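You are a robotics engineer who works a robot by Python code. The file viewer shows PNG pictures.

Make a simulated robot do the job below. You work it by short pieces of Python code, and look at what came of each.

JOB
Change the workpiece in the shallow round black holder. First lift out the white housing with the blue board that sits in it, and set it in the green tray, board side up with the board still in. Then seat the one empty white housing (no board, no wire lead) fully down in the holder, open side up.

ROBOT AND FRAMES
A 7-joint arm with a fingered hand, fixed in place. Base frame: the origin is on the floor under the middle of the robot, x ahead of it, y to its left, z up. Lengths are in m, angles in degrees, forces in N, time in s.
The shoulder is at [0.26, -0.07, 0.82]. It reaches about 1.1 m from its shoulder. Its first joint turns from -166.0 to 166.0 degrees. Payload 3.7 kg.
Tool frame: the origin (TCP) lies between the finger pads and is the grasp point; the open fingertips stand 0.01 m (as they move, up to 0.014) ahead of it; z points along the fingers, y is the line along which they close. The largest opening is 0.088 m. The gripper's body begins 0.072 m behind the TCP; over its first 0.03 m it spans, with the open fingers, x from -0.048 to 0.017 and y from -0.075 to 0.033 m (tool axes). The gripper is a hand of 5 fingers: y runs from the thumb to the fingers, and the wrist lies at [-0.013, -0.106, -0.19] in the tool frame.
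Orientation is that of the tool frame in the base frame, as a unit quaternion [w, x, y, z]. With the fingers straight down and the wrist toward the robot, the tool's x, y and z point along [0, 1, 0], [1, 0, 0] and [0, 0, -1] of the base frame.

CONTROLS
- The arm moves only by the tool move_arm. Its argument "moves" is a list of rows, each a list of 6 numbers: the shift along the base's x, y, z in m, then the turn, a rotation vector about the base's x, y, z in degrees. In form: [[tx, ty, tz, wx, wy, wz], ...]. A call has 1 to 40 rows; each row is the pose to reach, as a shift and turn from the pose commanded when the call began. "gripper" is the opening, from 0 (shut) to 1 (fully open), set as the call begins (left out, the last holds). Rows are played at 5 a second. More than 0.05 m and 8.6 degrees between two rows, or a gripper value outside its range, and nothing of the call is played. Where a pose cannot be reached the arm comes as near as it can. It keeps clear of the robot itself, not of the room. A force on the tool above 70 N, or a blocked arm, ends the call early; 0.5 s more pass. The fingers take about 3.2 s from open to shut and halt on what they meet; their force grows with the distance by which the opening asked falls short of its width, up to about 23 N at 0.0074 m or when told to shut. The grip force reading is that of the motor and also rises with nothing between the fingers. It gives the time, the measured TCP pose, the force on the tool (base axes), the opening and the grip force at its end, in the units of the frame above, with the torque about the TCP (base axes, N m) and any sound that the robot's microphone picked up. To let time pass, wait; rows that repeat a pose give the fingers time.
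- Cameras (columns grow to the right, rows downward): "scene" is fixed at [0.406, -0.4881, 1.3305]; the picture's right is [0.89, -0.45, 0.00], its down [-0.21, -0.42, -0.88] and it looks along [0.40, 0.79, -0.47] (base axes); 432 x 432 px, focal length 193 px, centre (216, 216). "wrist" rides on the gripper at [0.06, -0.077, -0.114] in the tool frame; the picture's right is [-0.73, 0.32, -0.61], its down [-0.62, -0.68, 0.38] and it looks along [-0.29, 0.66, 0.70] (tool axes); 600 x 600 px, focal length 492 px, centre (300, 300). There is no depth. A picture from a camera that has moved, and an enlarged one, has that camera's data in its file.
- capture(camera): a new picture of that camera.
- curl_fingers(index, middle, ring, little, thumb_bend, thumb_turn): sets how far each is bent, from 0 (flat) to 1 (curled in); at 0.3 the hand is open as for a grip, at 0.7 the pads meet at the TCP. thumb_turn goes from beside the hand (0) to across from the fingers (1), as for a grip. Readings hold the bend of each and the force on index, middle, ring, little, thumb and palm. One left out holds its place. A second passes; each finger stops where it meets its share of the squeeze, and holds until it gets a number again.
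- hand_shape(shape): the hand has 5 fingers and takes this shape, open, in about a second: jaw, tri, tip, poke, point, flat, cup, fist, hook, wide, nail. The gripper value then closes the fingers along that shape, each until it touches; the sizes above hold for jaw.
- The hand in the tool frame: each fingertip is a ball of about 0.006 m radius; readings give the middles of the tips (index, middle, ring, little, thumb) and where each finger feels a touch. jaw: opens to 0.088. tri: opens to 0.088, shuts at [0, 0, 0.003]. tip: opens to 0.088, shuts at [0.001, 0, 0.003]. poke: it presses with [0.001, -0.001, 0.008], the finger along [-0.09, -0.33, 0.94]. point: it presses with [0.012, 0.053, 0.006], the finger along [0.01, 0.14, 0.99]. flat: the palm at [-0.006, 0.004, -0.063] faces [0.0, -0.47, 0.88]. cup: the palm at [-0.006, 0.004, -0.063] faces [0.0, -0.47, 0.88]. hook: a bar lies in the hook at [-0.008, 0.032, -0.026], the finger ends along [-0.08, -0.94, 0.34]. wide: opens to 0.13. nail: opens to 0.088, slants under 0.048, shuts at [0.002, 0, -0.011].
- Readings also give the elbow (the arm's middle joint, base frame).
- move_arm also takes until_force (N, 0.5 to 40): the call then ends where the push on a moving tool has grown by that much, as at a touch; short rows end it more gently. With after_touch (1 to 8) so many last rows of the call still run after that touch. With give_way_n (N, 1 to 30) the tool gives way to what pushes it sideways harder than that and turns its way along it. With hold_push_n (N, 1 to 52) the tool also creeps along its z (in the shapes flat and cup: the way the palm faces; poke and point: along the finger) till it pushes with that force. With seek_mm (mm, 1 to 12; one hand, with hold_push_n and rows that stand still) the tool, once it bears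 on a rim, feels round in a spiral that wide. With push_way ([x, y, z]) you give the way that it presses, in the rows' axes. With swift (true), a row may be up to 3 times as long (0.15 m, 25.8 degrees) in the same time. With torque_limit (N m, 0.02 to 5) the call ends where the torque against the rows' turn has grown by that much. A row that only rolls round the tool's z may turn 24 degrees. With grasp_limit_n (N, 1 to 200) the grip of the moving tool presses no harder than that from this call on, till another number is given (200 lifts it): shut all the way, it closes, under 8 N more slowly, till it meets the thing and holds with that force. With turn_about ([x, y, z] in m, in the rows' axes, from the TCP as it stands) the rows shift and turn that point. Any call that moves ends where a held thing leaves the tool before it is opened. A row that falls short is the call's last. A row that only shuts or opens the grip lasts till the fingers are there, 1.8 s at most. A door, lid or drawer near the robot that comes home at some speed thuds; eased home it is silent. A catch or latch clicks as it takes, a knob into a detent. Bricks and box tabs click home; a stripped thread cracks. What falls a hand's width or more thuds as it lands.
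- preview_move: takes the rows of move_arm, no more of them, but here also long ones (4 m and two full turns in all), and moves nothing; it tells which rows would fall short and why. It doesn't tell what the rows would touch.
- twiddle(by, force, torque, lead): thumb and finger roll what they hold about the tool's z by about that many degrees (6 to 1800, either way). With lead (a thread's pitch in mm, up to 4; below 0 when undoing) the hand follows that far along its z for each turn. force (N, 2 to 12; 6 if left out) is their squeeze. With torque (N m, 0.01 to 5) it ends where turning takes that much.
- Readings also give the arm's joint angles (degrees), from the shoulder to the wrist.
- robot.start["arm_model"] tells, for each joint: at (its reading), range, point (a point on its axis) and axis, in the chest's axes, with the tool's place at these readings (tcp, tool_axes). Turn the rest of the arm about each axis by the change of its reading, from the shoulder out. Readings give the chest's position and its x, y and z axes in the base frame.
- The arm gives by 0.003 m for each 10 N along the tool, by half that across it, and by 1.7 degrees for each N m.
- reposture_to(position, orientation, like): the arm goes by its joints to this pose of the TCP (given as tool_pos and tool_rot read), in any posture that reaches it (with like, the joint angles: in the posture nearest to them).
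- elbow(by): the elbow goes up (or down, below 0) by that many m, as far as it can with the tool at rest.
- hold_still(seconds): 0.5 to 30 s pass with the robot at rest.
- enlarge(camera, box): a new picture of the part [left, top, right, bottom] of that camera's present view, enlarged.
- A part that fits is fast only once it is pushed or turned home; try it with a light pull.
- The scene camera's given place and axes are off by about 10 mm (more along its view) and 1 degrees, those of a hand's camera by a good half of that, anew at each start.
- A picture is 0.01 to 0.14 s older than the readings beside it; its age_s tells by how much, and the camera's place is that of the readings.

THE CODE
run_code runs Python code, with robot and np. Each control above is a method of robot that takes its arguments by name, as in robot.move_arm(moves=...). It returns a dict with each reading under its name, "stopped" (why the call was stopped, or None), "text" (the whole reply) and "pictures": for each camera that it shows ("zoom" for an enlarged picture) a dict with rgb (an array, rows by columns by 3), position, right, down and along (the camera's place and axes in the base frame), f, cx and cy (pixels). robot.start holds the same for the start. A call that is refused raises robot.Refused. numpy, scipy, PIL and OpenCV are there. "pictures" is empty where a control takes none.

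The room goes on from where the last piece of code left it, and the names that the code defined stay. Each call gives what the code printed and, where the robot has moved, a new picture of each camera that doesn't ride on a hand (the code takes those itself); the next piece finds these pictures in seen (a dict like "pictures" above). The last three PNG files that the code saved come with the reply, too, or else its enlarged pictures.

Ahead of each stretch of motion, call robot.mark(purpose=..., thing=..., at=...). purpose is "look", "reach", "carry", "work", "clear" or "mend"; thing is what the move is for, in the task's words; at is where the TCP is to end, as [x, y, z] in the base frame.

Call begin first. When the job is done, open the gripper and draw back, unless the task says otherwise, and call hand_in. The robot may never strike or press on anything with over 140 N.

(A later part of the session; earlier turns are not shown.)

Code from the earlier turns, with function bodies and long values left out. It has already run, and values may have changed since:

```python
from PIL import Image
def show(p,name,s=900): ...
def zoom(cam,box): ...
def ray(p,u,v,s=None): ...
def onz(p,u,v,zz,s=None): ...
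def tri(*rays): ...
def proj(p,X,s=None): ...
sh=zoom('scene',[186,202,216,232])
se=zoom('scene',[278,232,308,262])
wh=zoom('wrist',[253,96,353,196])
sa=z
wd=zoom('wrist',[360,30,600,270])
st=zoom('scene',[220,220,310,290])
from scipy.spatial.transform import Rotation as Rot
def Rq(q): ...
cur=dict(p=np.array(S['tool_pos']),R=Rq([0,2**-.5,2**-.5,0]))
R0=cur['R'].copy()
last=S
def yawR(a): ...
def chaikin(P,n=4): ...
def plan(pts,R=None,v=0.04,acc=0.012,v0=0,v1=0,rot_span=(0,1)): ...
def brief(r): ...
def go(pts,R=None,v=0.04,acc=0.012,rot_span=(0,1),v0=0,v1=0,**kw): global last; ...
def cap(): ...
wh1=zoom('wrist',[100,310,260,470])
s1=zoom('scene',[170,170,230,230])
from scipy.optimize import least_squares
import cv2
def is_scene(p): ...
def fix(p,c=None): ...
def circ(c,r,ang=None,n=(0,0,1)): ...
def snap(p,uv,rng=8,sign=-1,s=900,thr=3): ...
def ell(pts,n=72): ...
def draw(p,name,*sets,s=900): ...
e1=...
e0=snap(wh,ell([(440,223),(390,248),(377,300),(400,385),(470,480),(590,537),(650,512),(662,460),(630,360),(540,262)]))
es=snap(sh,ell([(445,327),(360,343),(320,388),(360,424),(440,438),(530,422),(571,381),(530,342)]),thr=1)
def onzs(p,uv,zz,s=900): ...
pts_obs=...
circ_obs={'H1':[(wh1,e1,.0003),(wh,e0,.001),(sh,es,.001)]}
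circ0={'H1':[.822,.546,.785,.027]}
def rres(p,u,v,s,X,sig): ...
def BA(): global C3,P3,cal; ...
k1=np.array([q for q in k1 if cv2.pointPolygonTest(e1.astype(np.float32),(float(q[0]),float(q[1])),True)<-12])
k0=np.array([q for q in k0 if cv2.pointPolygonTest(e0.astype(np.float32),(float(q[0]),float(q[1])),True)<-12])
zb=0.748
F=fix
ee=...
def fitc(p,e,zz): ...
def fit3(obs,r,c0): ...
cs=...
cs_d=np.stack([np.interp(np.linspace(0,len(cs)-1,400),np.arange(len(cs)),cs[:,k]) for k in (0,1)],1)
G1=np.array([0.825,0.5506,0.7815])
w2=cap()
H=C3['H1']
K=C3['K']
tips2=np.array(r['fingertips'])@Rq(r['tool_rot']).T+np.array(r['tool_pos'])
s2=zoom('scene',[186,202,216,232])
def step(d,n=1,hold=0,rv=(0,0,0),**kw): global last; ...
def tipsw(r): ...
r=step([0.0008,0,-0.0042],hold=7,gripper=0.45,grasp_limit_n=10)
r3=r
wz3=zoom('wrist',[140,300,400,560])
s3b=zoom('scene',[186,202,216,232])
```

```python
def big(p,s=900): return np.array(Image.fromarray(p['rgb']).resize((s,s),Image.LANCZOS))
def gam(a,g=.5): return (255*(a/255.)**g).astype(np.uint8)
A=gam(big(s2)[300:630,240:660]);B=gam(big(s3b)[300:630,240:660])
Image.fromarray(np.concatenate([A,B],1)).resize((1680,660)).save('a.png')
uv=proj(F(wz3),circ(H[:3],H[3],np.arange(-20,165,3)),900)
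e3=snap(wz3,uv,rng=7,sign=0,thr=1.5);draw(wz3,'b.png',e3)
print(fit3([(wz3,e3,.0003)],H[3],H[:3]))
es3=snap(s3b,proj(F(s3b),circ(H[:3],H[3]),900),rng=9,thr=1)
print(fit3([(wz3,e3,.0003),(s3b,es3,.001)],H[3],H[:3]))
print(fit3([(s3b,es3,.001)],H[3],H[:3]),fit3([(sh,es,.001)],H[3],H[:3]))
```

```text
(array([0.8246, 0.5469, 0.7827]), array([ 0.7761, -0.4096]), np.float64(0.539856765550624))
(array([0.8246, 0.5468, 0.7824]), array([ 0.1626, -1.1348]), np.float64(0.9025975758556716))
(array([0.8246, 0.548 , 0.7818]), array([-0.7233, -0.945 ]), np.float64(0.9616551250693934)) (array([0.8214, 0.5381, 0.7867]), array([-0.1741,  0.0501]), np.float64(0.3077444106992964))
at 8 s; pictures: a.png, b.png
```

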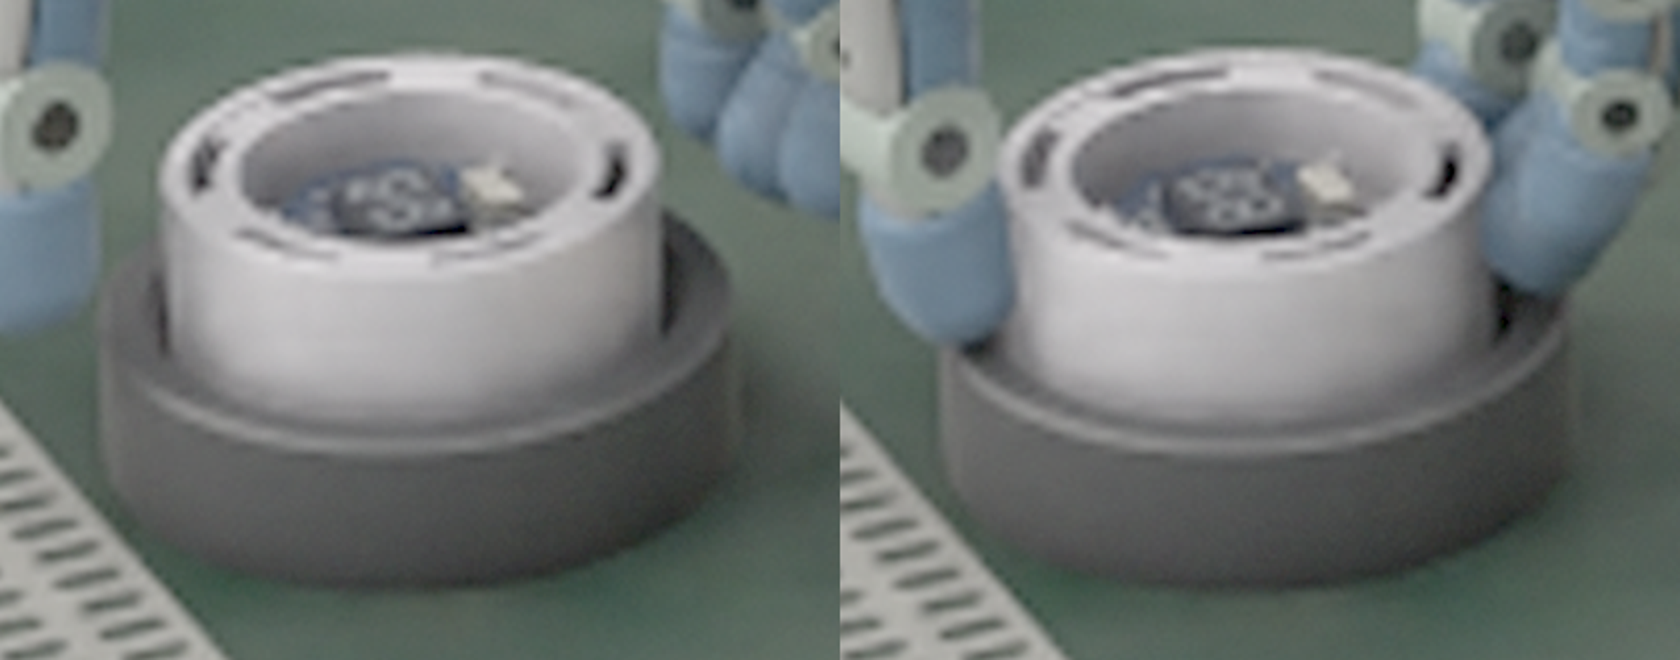

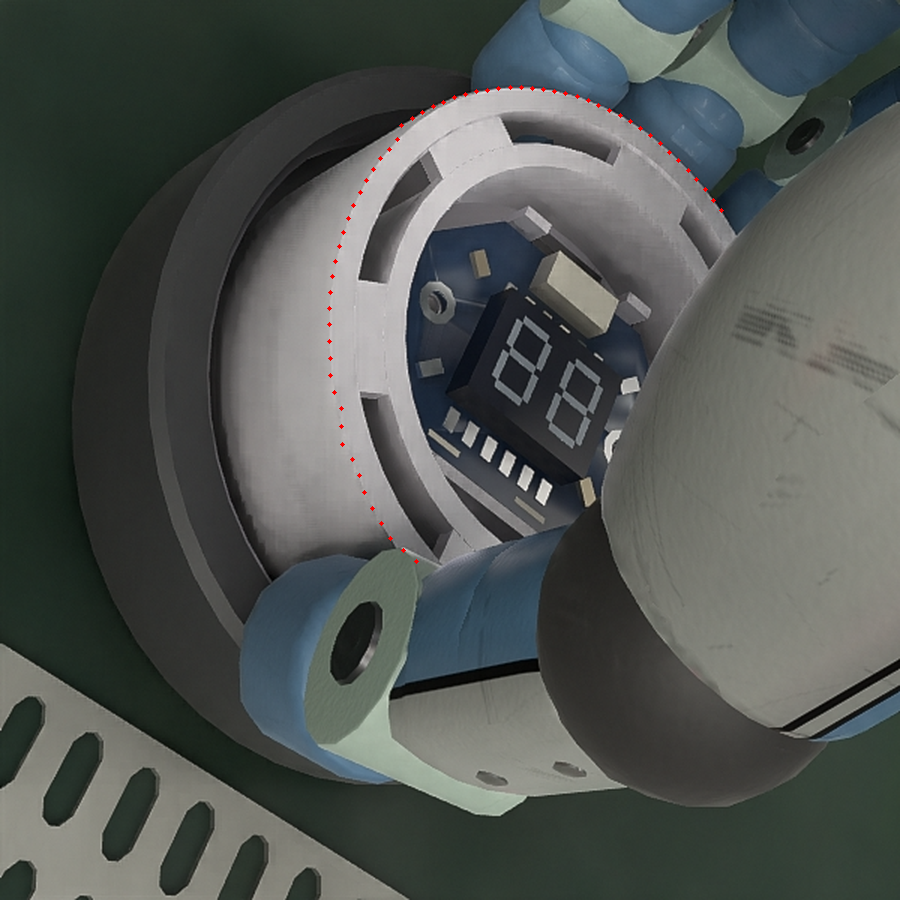

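```python
robot.mark(purpose='carry',thing='white housing with the blue board, out of the holder to the green tray',at=[0.915,0.07,0.78])
cur['p']=np.array(last['tool_pos'])
r=go([cur['p']+[0,0,0.05]],v=0.012,acc=0.003,v1=0.008)
r4=r;w4=cap()
wz4=zoom('wrist',[80,290,380,590]);Image.fromarray(gam(big(wz4),.7)).save('a.png')
s4=zoom('scene',[183,194,219,230]);Image.fromarray(gam(big(s4),.6)).save('b.png')
```

```text
clock: 9.7
tool_pos: [0.8249, 0.5508, 0.8283]
tool_rot: [0.0, 0.707, 0.707, -0.001]
contact_force: [0.7, -0.7, -1.1]
torque: [-0.01, 0.01, 0.01]
width: 0.043
gripper_force: 9.5
shape: jaw
bend: [0.54, 0.5, 0.53, 0.57, 0.5, 1.0]
finger forces: [3.2, 4.4, 2.4, 0.1, 8.4, 0.0]
fingertips: [[0.0046, 0.0236, 0.004], [-0.0085, 0.0275, 0.0037], [-0.023, 0.0249, 0.0], [-0.0361, 0.0221, -0.0093], [0.0006, -0.0313, 0.0027]]
touch: [[0.003, 0.0214, 0.0031], [-0.0084, 0.023, 0.0029], [-0.0214, 0.0213, 0.0004], -, [-0.0003, -0.0264, 0.0028]]
joint angles: [-56.1, 44.9, -6.1, 65.1, -32.0, 50.8, 69.1]
elbow: [0.4647, 0.2258, 1.1221]
joints allow a turn about the tool's z of: [50.0, -130.0]
chest position: [0.261, 0.0018, 0.8205]
chest axes: [[1.0, 0.0, -0.0012], [0.0, 1.0, -0.0009], [0.0012, 0.0009, 1.0]]
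at 10 s; pictures: scene, a.png, b.png
```

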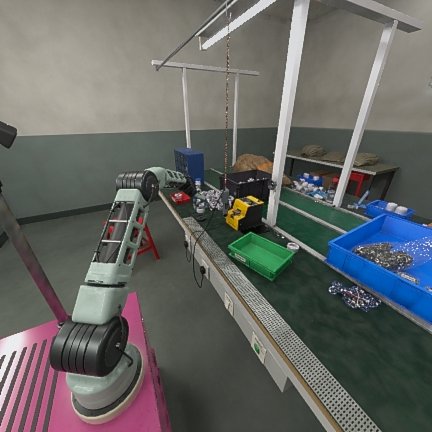

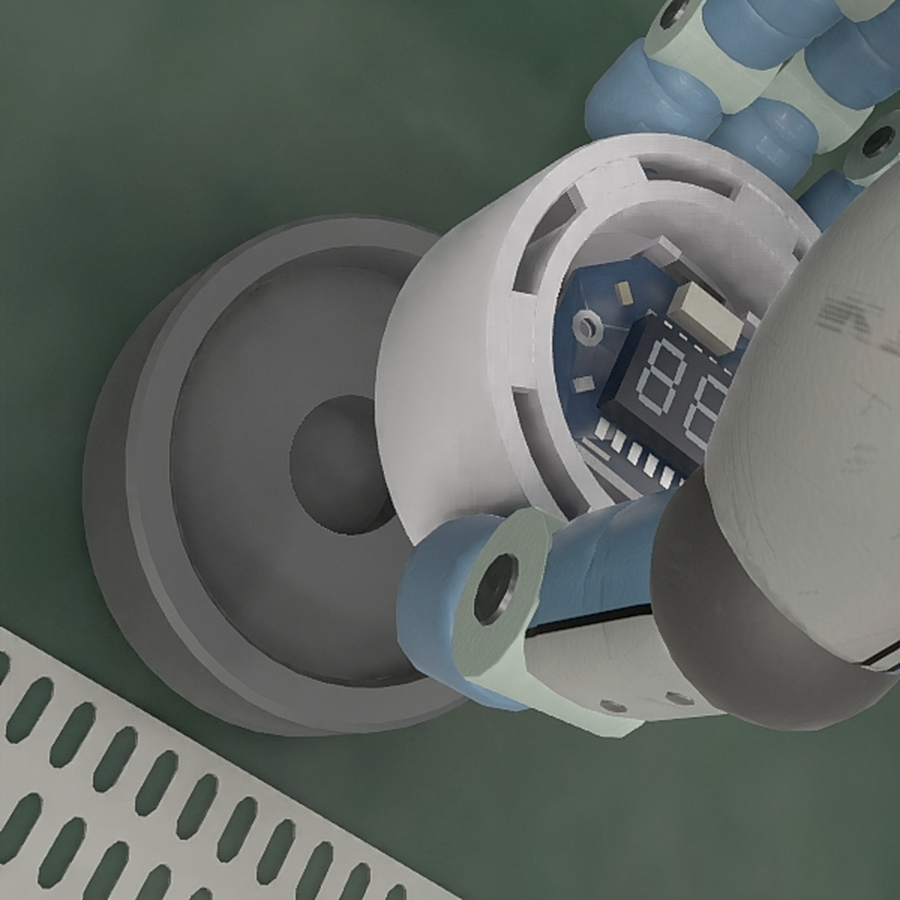

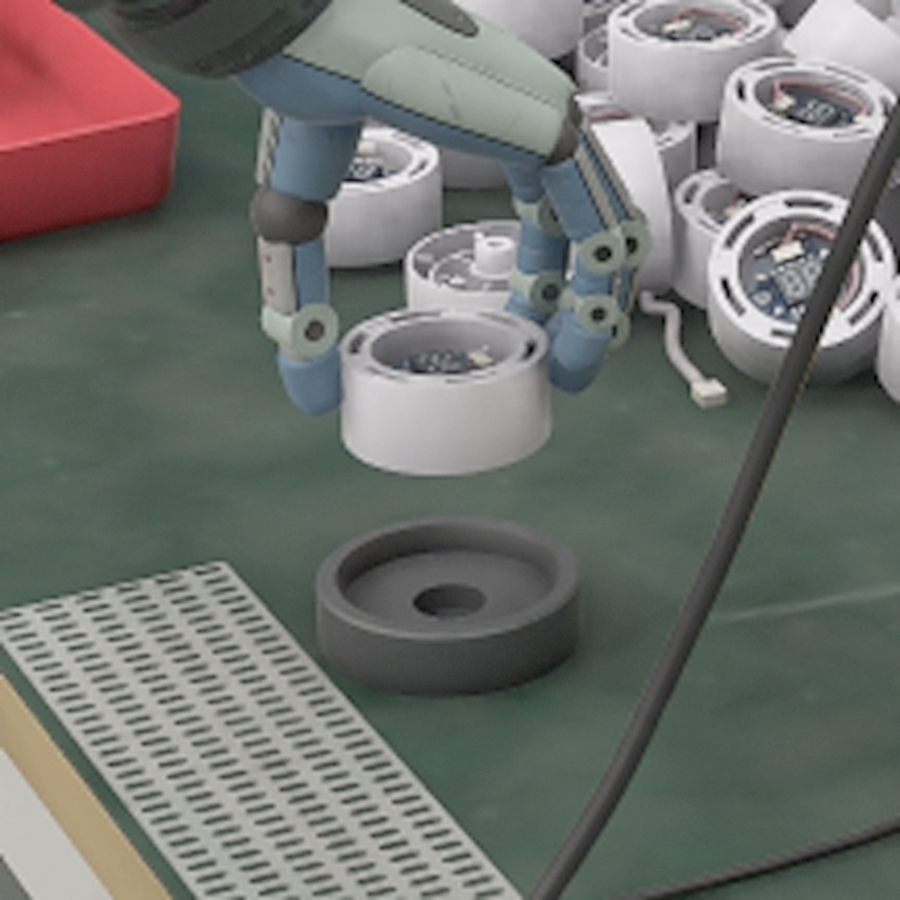

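```python
e4=snap(wz4,np.array([q for q in ell([(640,133),(580,148),(525,198),(493,275),(487,345),(500,430),(533,505),(720,152),(780,190),(815,225)],144) if q[0]<815 and q[1]<500 and (q[0]+q[1]<1030)]),rng=4,sign=0,thr=1.)
def inhand(r,c): return Rq(r['tool_rot']).T@(np.array(c)-np.array(r['tool_pos']))
f4=fit3([(wz4,e4,.0003)],H[3],H[:3]+[0,0,.05]);print(f4,inhand(r4,f4[0]))
f3=fit3([(wz3,e3,.0003)],H[3],H[:3]);print(inhand(r3,f3[0]))
es4=snap(s4,ell([(445,308),(380,319),(341,350),(380,377),(440,384),(510,372),(549,342),(510,314)]),rng=4,sign=0,thr=1)
f4b=fit3([(wz4,e4,.0003),(s4,es4,.001)],H[3],H[:3]+[0,0,.05]);print(f4b,inhand(r4,f4b[0]))
n4=np.r_[np.tan(np.radians(f4b[1])),1]
draw(wz4,'a.png',e4,proj(F(wz4),circ(f4b[0],H[3],n=n4),900),proj(F(wz4),circ(f4b[0]-n4*.025,H[3],n=n4),900),proj(F(wz4),circ(K[:3],.0285),900),proj(F(wz4),circ(K[:3]-[0,0,.008],.009),900),proj(F(wz4),circ(K[:3]-[0,0,.008],.0275),900))
draw(s4,'b.png',es4,proj(F(s4),circ(f4b[0],H[3],n=n4),900),proj(F(s4),circ(f4b[0]-n4*.025,H[3],n=n4),900),proj(F(s4),circ(K[:3],.0285),900),proj(F(s4),circ(K[:3]-[0,0,.008],.009),900))
```

```text
(array([0.8231, 0.5425, 0.8331]), array([2.0428, 1.2699]), np.float64(0.4050906103542892)) [-0.0084 -0.0018 -0.0048]
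[-0.0036  0.0005 -0.0048]
(array([0.8237, 0.5422, 0.8329]), array([2.4295, 3.2546]), np.float64(1.0149671203552817)) [-0.0086 -0.0012 -0.0046]
at 10 s; pictures: a.png, b.png
```

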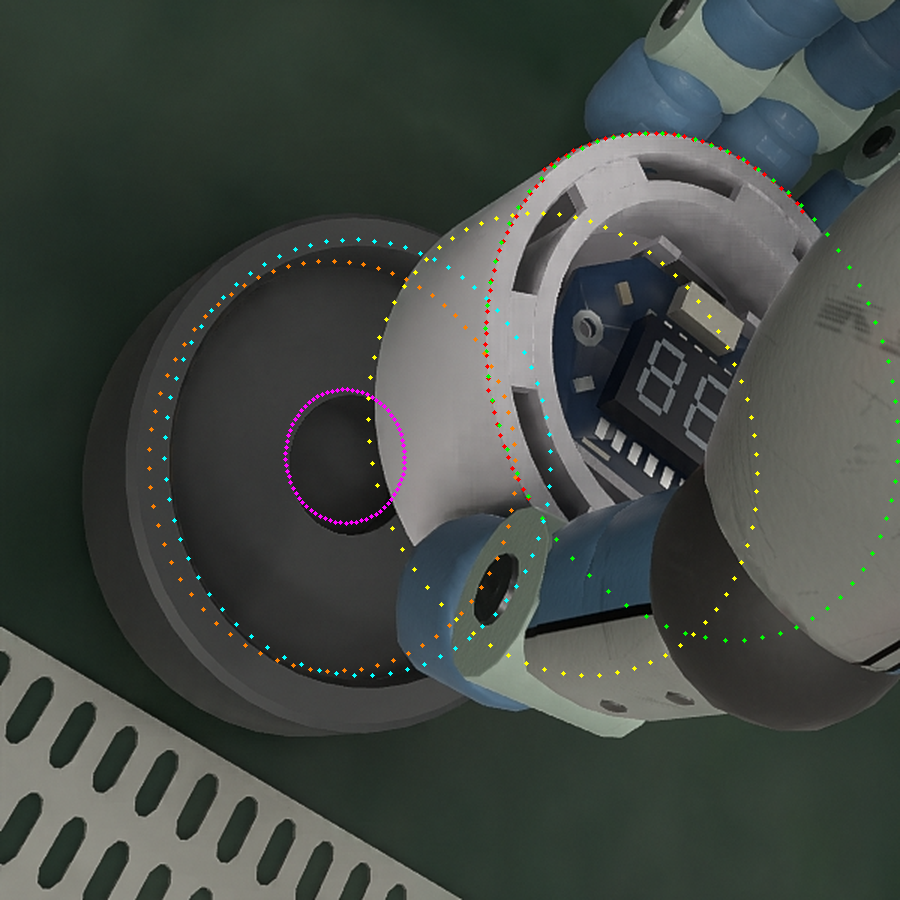

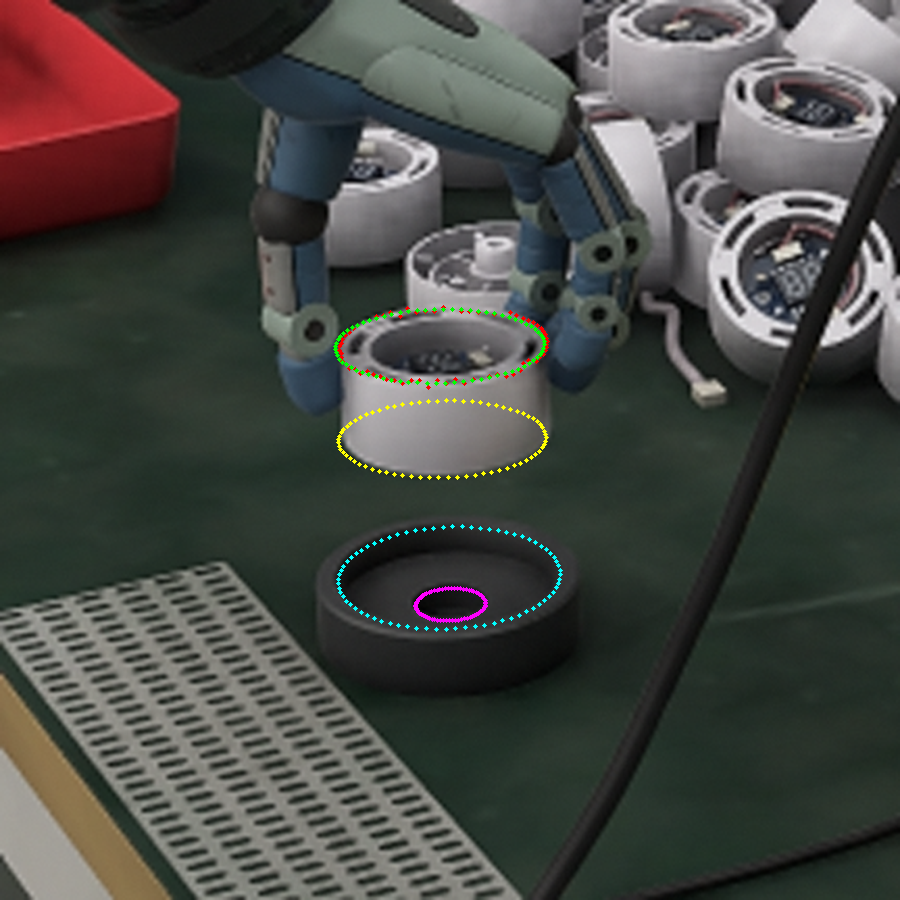

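```python
r=robot.hold_still(seconds=0.6);print(r['text']);last=r
wz5=zoom('wrist',[80,290,380,590])
e5=snap(wz5,proj(F(wz4),circ(f4[0],H[3],np.arange(-10,160,3),n=np.r_[np.tan(np.radians(f4[1])),1]),900),rng=6,sign=0,thr=1.)
f5=fit3([(wz5,e5,.0003)],H[3],H[:3]+[0,0,.05]);print(f5,inhand(r,f5[0]))
draw(wz5,'a.png',e4)
s5=zoom('scene',[186,202,216,232])
A=gam(big(sh)[330:630,240:660]);B=gam(big(s5)[330:630,240:660])
Image.fromarray(np.concatenate([np.concatenate([A,B],1),np.concatenate([B,A//2+B//2],1)],0)).resize((1260,900)).save('b.png')
```

```text
clock: 10.3
tool_pos: [0.8248, 0.5508, 0.828]
tool_rot: [0.0, 0.707, 0.707, -0.001]
contact_force: [-0.1, 0.7, 0.7]
mean force: [-0.15, -0.32, -0.07]
torque: [0.0, -0.03, 0.02]
width: 0.0421
gripper_force: 9.4
shape: jaw
bend: [0.53, 0.5, 0.53, 0.57, 0.5, 1.0]
finger forces: [3.6, 4.5, 2.4, 0.0, 9.0, 0.0]
fingertips: [[0.005, 0.0251, 0.0028], [-0.0085, 0.0275, 0.0037], [-0.023, 0.0249, 0.0], [-0.0361, 0.0221, -0.0093], [0.0006, -0.0313, 0.0027]]
touch: [[0.003, 0.0208, 0.0037], [-0.0088, 0.0246, 0.0031], [-0.0207, 0.0214, 0.0003], -, [-0.0013, -0.027, 0.0029]]
joint angles: [-56.2, 44.9, -6.1, 65.2, -32.1, 50.7, 69.1]
elbow: [0.4647, 0.2258, 1.1221]
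chest position: [0.261, 0.0018, 0.8205]
chest axes: [[1.0, 0.0, -0.0011], [0.0, 1.0, -0.0009], [0.0011, 0.0009, 1.0]]
(array([0.8251, 0.5417, 0.8303]), array([1.3584, 2.8407]), np.float64(0.3691400563388736)) [-0.0091  0.0003 -0.0023]
at 10 s; pictures: scene, a.png, b.png
```

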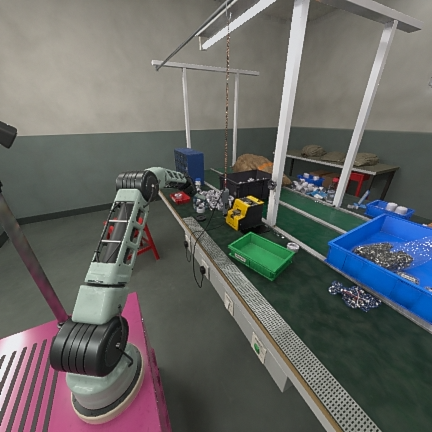

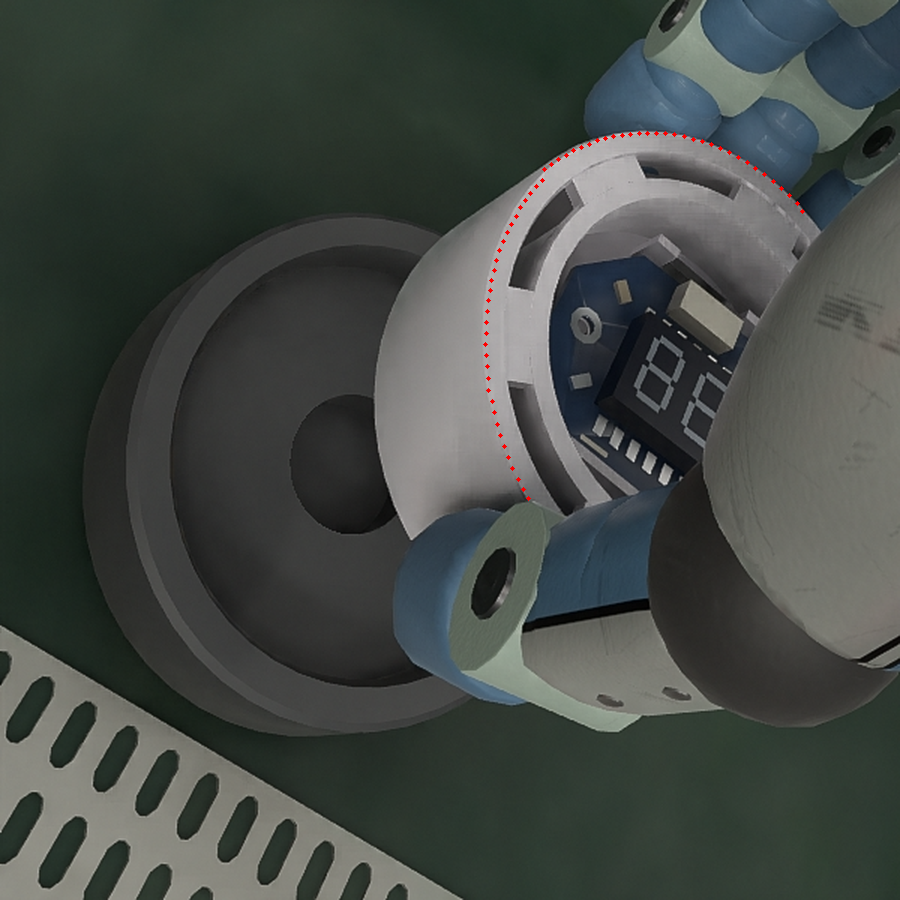

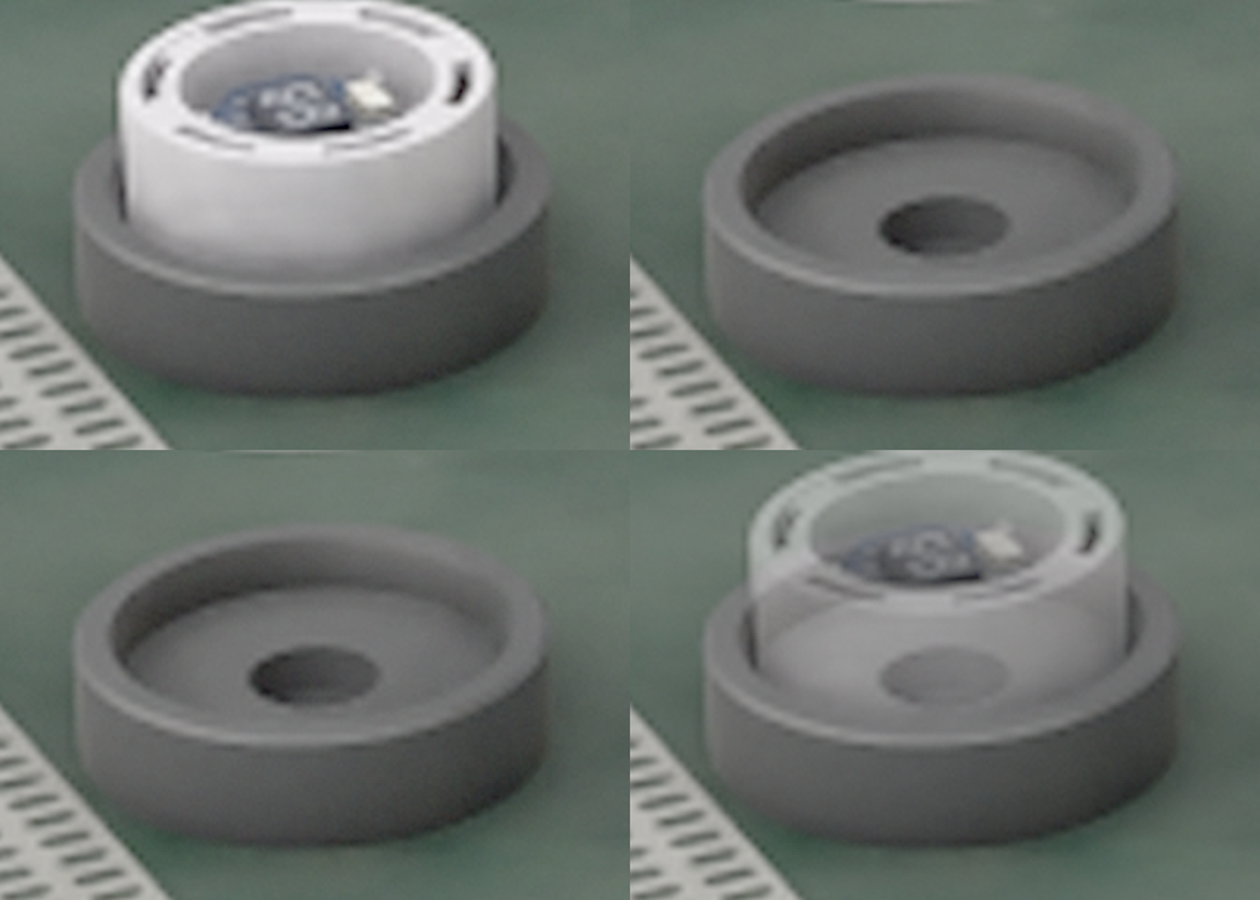

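```python
cable=np.array([[.917,.395,.99],[.8895,.3638,1.0],[.8586,.339,.983],[.842,.336,.958],[.8164,.339,.8995],[.787,.34,.837],[.761,.34,.80],[.73,.34,.77],[.69,.3,.76]])
cable=np.concatenate([np.linspace(a,b,10) for a,b in zip(cable[:-1],cable[1:])]+[np.linspace([.9,.395,.78],[.9,.395,1.4],60)])
handpts=np.array([[x,y,zq] for x in (-.048,-.014,.02) for (y,zq) in [(.045,.005),(.05,-.03),(.035,-.08),(.026,.027),(-.026,.027),(-.045,0),(0,-.11),(-.04,-.16)]]+[[.08,-.06,-.11]])
def clear(rows):
    P=np.r_[[cur['p']],cur['p']+rows[:,:3]];P=np.concatenate([np.linspace(a,b,4) for a,b in zip(P[:-1],P[1:])])
    return min(np.linalg.norm((p+handpts@R0.T)[:,None]-cable[None],axis=2).min() for p in P)
path1=[[.80,.55,.88],[.70,.47,.93],[.70,.24,.93],[.916,.078,.91],[.916,.078,.83]]
rows=plan(path1,v=.042,acc=.008);print(len(rows),clear(rows));print(rows[:,:3]+cur['p'])
print(robot.preview_move(moves=rows.tolist())['text'])
```

```text
23 0.07128625902283944
[[0.8222 0.5505 0.8319]
 [0.8173 0.5504 0.8426]
 [0.8084 0.549  0.8595]
 [0.7919 0.541  0.8786]
 [0.7679 0.5239 0.8953]
 [0.7395 0.5003 0.9102]
 [0.7187 0.4676 0.9207]
 [0.7068 0.4295 0.9266]
 [0.7012 0.3896 0.9294]
 [0.7    0.3493 0.93  ]
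 [0.7045 0.3092 0.9296]
 [0.7163 0.2707 0.9285]
 [0.735  0.235  0.9268]
 [0.7595 0.203  0.9245]
 [0.7882 0.1748 0.9218]
 [0.82   0.15   0.9188]
 [0.852  0.126  0.9138]
 [0.8831 0.1027 0.905 ]
 [0.9068 0.0849 0.8891]
 [0.9153 0.0785 0.8654]
 [0.916  0.078  0.8462]
 [0.916  0.078  0.8344]
 [0.916  0.078  0.83  ]]
every row is in reach
fingertips at the last pose, as now bent (base frame): [[0.943, 0.083, 0.827], [0.946, 0.069, 0.827], [0.943, 0.055, 0.83], [0.94, 0.042, 0.84], [0.887, 0.078, 0.827]]
at 10 s; pictures: scene
```

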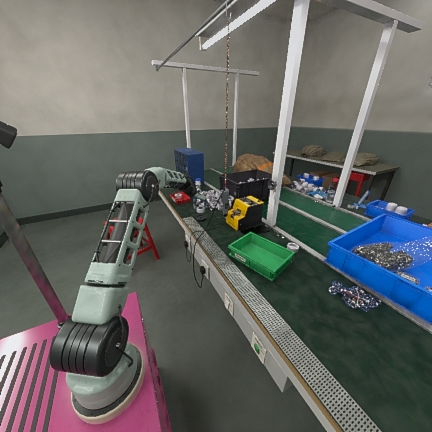

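```python
robot.mark(purpose='carry',thing='white housing with the blue board, to the green tray',at=[0.916,0.078,0.777])
path1[-1]=[.916,.078,.815]
r=go(path1,v=.042,acc=.008)
r6=r;w6=cap();show(w6,'a.png')
wz6=zoom('wrist',[80,290,380,590]);draw(wz6,'b.png',e5)
s6=zoom('scene',[220,200,310,290]);show(s6,'c.png')
```

```text
clock: 15.2
tool_pos: [0.9179, 0.077, 0.8146]
tool_rot: [0.0, 0.707, 0.707, -0.001]
contact_force: [0.9, 0.0, 0.0]
torque: [0.0, 0.01, 0.0]
width: 0.0427
gripper_force: 9.6
shape: jaw
bend: [0.53, 0.5, 0.53, 0.57, 0.49, 1.0]
finger forces: [3.2, 4.3, 2.7, 0.0, 8.6, 0.0]
fingertips: [[0.005, 0.0251, 0.0028], [-0.0088, 0.0273, 0.0039], [-0.023, 0.0249, 0.0], [-0.0361, 0.0221, -0.0093], [0.0006, -0.0313, 0.0027]]
touch: [[0.003, 0.0216, 0.0023], [-0.0101, 0.0241, 0.0044], [-0.021, 0.0214, 0.0], -, [-0.0009, -0.0273, 0.003]]
joint angles: [-23.8, 23.3, -12.7, 106.2, -12.3, 15.4, 24.5]
elbow: [0.4674, 0.0107, 1.2322]
joints allow a turn about the tool's z of: [180.0, -210.0]
chest position: [0.2611, 0.0011, 0.8204]
chest axes: [[1.0, -0.0001, -0.0012], [0.0001, 1.0, 0.0], [0.0012, 0.0, 1.0]]
at 15 s; pictures: scene, a.png, b.png, c.png
```

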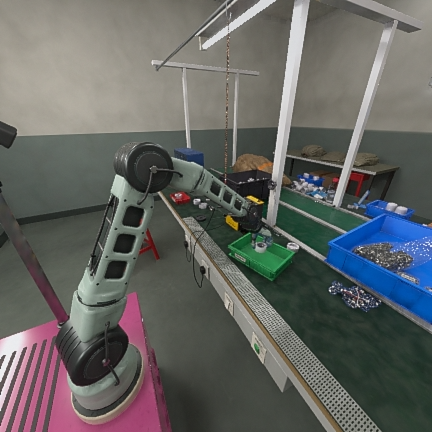

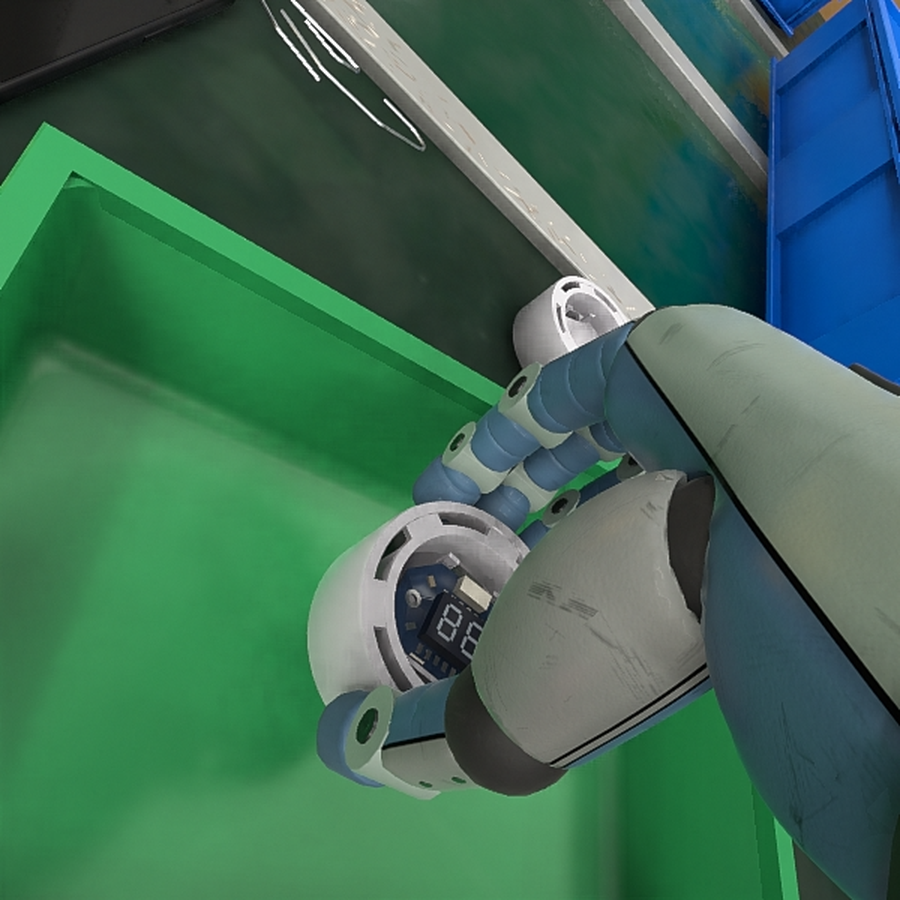

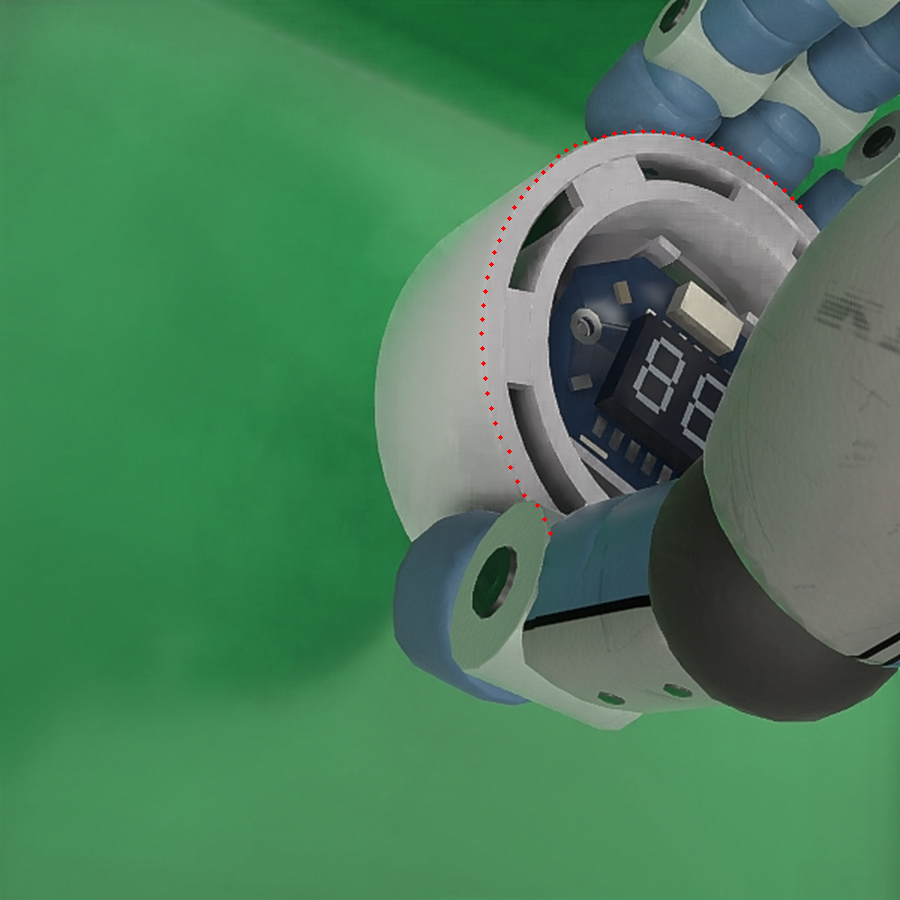

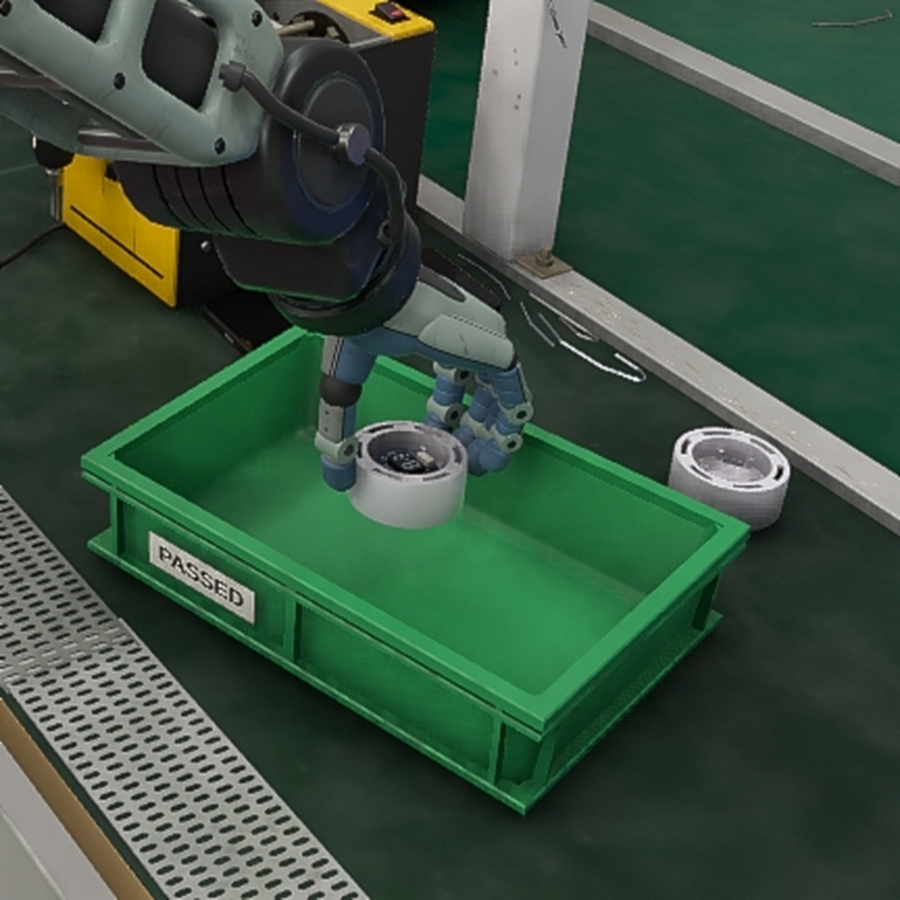

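```python
we6=zoom('wrist',[330,165,440,275])
def rows_move(rows,**kw):
    global last
    r=robot.move_arm(moves=[[float(x) for x in q] for q in rows],**kw);last=r
    cur['p']=np.array(r['tool_pos']);print(r['text']);return r
dz=np.cumsum([.004,.005,.005,.005,.005,.004,.003]+[.002]*8)
r=rows_move([[0,0,-d,0,0,0] for d in dz],until_force=2.5)
r7=r;w7=cap();show(w7,'a.png')
we7=zoom('wrist',[380,115,490,225]);show(we7,'b.png')
s7=zoom('scene',[240,232,280,272]);show(s7,'c.png')
```

```text
clock: 18.4
tool_pos: [0.9169, 0.0789, 0.7765]
tool_rot: [0.0, 0.707, 0.707, -0.001]
contact_force: [1.1, -0.5, 2.4]
torque: [0.02, 0.01, -0.01]
width: 0.0424
gripper_force: 8.8
shape: jaw
bend: [0.53, 0.5, 0.53, 0.57, 0.5, 1.0]
finger forces: [2.2, 4.3, 2.1, 0.0, 7.7, 0.0]
fingertips: [[0.0056, 0.0232, 0.0044], [-0.0085, 0.028, 0.0028], [-0.023, 0.0249, 0.0], [-0.0361, 0.0221, -0.0093], [0.0001, -0.0307, 0.0022]]
touch: [[0.0029, 0.0205, 0.003], [-0.0093, 0.0237, 0.0031], [-0.021, 0.0209, -0.0007], -, [-0.0015, -0.0275, 0.0025]]
joint angles: [-25.1, 26.1, -14.3, 108.1, -12.6, 10.7, 25.9]
elbow: [0.4848, 0.0241, 1.2177]
joints allow a turn about the tool's z of: [180.0, -210.0]
chest position: [0.2611, 0.0011, 0.8205]
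chest axes: [[1.0, 0.0, -0.0012], [0.0, 1.0, 0.0], [0.0012, 0.0, 1.0]]
stopped in row 13: the force on the tool changed by as much as was asked; the commanded pose now lies on the row's line, as far along as the tool got
at 18 s; pictures: scene, a.png, b.png, c.png
```

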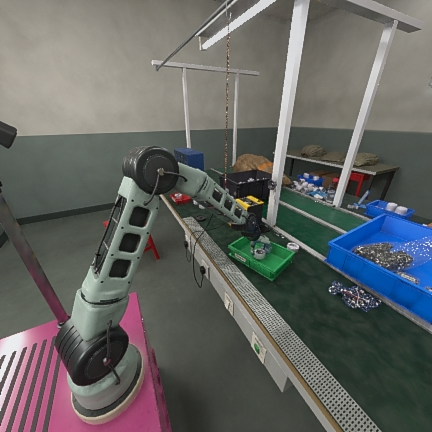

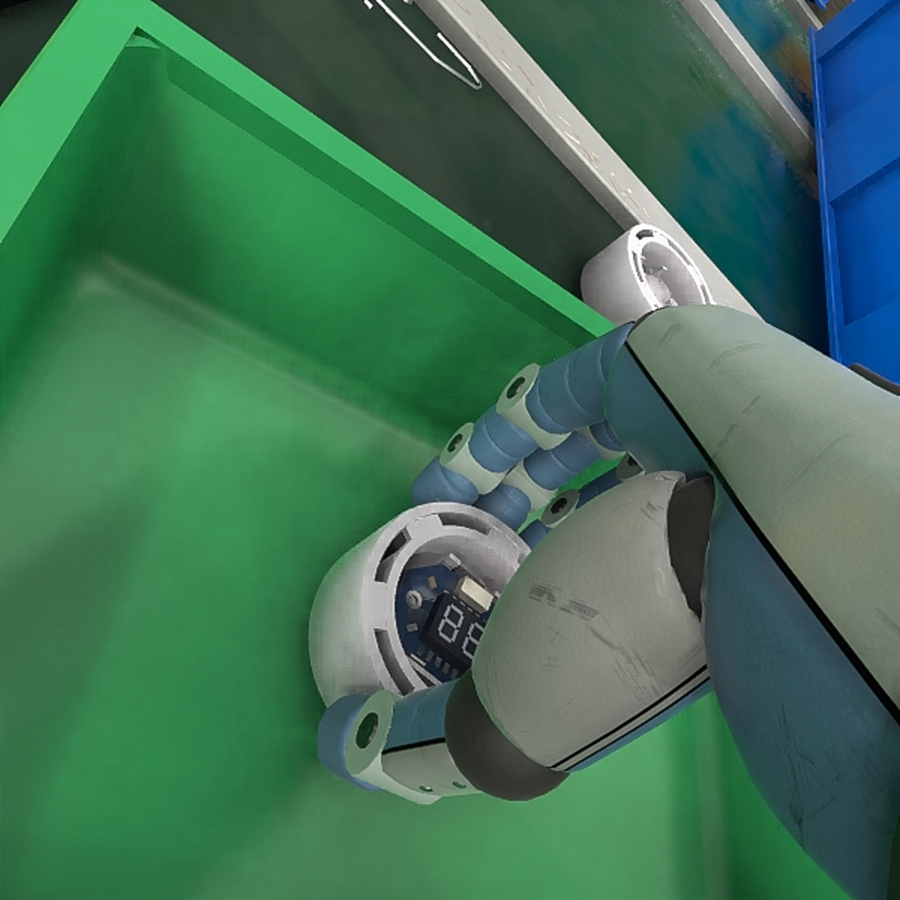

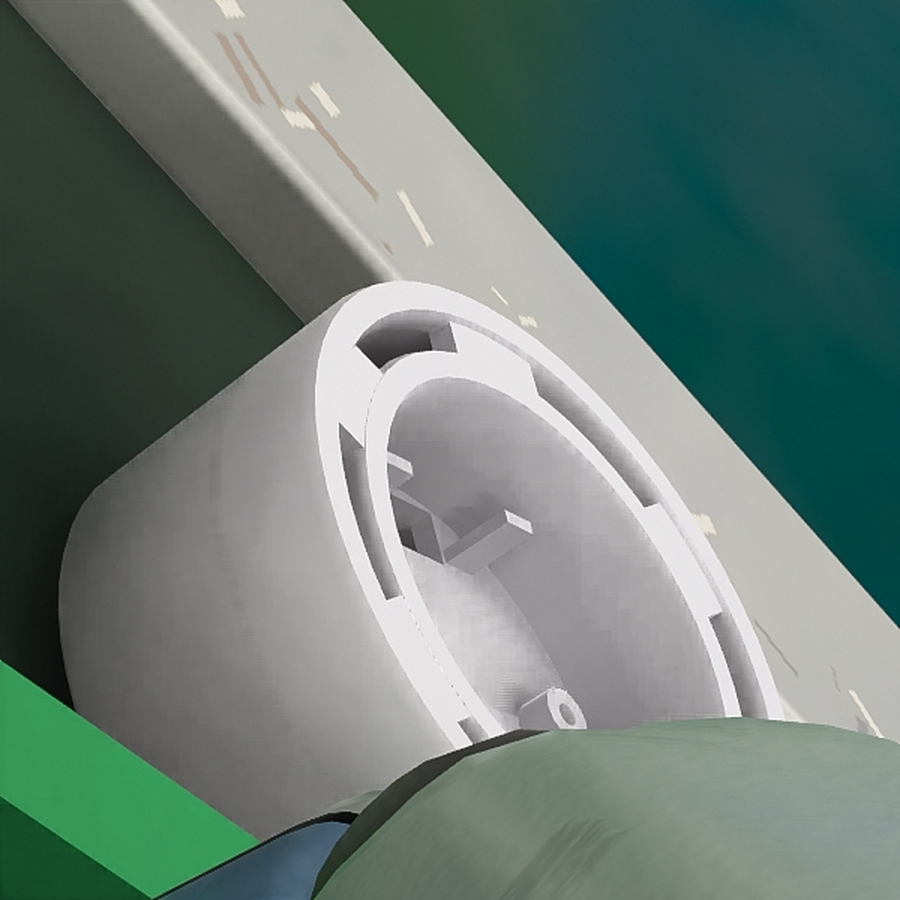

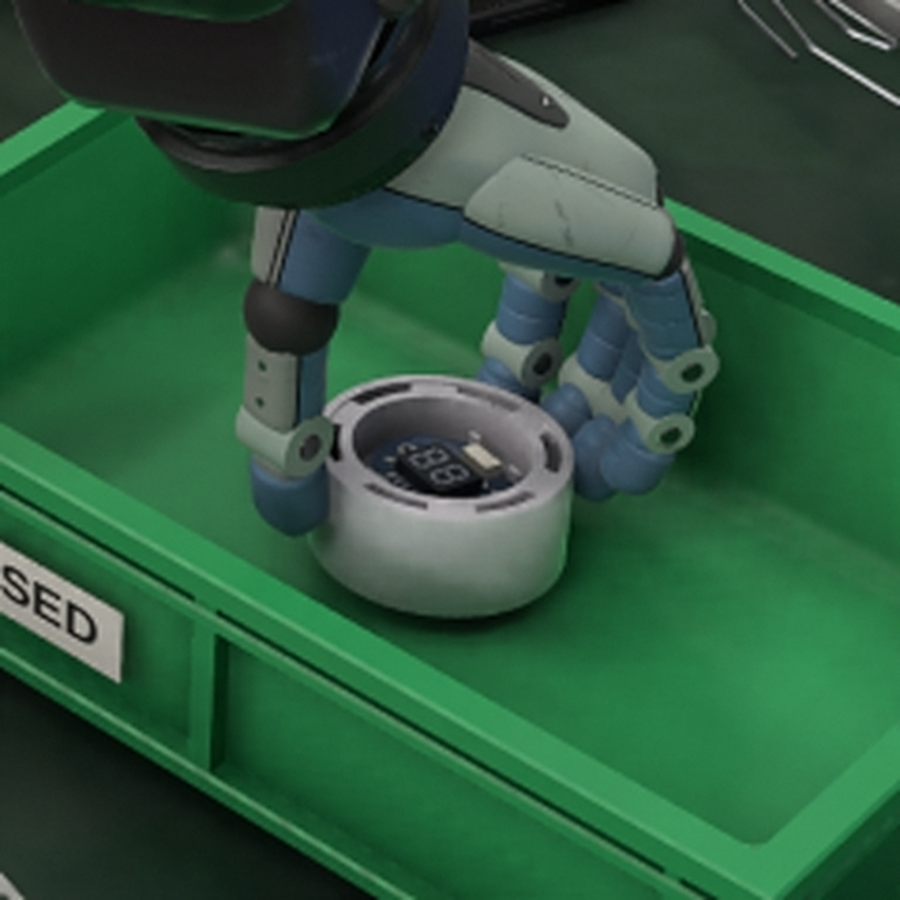

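```python
e7=snap(we7,np.array([q for q in ell([(405,281),(345,301),(320,350),(315,420),(335,525),(380,640),(440,745),(500,311),(600,395),(690,515),(750,630),(781,712)],144) if q[1]<712]),rng=4,sign=0,thr=1.)
circ_obs['E']=[(we7,e7,.0005),(se,ee,.0008)];circ0['E']=[1.09,.033,.779,.026]
pts_obs['traybl']=[(st,294,210,864,.0015),(w6,45,122,900,.001)]
pts_obs['trayin']=[(st,297,223,864,.002),(w6,73,172,900,.001),(w7,137,28,900,.001)]
pts_obs['rib']=[(se,510,412,900,.001),(we7,519,522,900,.0007)]
pts_obs['wire']=[(se,108,103,900,.001),(w7,439,35,900,.001),(w6,386,100,900,.001)]
pts_obs['strip'].append((w2,24,615,900,.0007));pts_obs['plug'].append((w2,296,130,900,.001));pts_obs['foot'].append((w2,881,90,900,.003))
BA()
E=C3['E'];print(fit3([(we7,e7,.0005),(se,ee,.0008)],C3['H1'][3],E[:3]))
draw(we7,'a.png',e7,proj(F(we7),circ(E[:3],E[3]),900),proj(F(we7),circ(E[:3]-[0,0,.024],E[3]),900))
draw(we6,'b.png',proj(F(we6),circ(E[:3],E[3]),900),proj(F(we6),circ(E[:3]-[0,0,.024],E[3]),900))
zr=P3['traybl'][2]
rim=np.array([onz(F(st),u,v,zr,864) for (u,v) in [(78,345),(521,597),(720,410),(294,210)]]);print(rim)
print('rail bottom',onz(F(we7),300,318,.748,900),'rail top',[onz(F(we7),300,180,zz,900) for zz in (.758,.762,.766)])
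```

```text
cost 11.327413200121093 cal [-0.0012 -0.009   0.0071  0.0179  0.0048  0.0092  0.0038 -0.005  -0.0077
 -0.0095 -0.0094 -0.0022] sd [0.006  0.0035 0.0029 0.0034 0.0052 0.0012 0.0007 0.0007 0.0015 0.0016
 0.0022 0.0032]
strip [0.7876 0.6117 0.7497] [0.3, 0.4, 0.4, 0.6]
plug [0.9454 0.6429 0.7526] [0.5, 1.3, 0.3, 0.6]
boss [0.912  0.7138 0.7775] [0.2, 0.1]
conn [0.8343 0.547  0.7781] [0.2, 0.3, 0.1]
hole1 [0.8251 0.5586 0.775 ] [0.1, 0.0]
foot [1.7446 0.2646 0.7593] [0.3, 0.8, 0.1, 1.1]
feed [1.1251 0.4378 0.8895] [0.7, 0.4, 3.0]
traybl [0.9532 0.1955 0.8091] [0.5, 0.2]
trayin [0.9472 0.1844 0.8102] [0.9, 0.6, 0.6]
rib [1.1079 0.0372 0.7713] [0.3, 0.2]
wire [1.1441 0.1609 0.75  ] [0.2, 0.7, 0.9]
H1 [0.825  0.5467 0.7825 0.026 ] [0.0009 0.0007 0.001  0.0002]
K [0.8252 0.5468 0.7653 0.0338] [0.0011 0.0008 0.0014 0.0003]
E [1.0927 0.0357 0.7768 0.0261] [0.0022 0.0011 0.0014 0.0003]
[0.1, 0.8, 1.6, 1.5, 0.5, 0.7, 0.2, 1.2]
(array([1.0928, 0.0357, 0.7767]), array([-0.2653, -0.4336]), np.float64(0.4597586037356879))
[[ 0.7893  0.1442  0.8091]
 [ 0.8593 -0.083   0.8091]
 [ 1.0216 -0.0339  0.8091]
 [ 0.9539  0.1958  0.8091]]
rail bottom [1.1519 0.0463 0.748 ] rail top [array([1.1475, 0.0568, 0.758 ]), array([1.1388, 0.0592, 0.762 ]), array([1.1302, 0.0615, 0.766 ])]
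at 18 s; pictures: a.png, b.png
```

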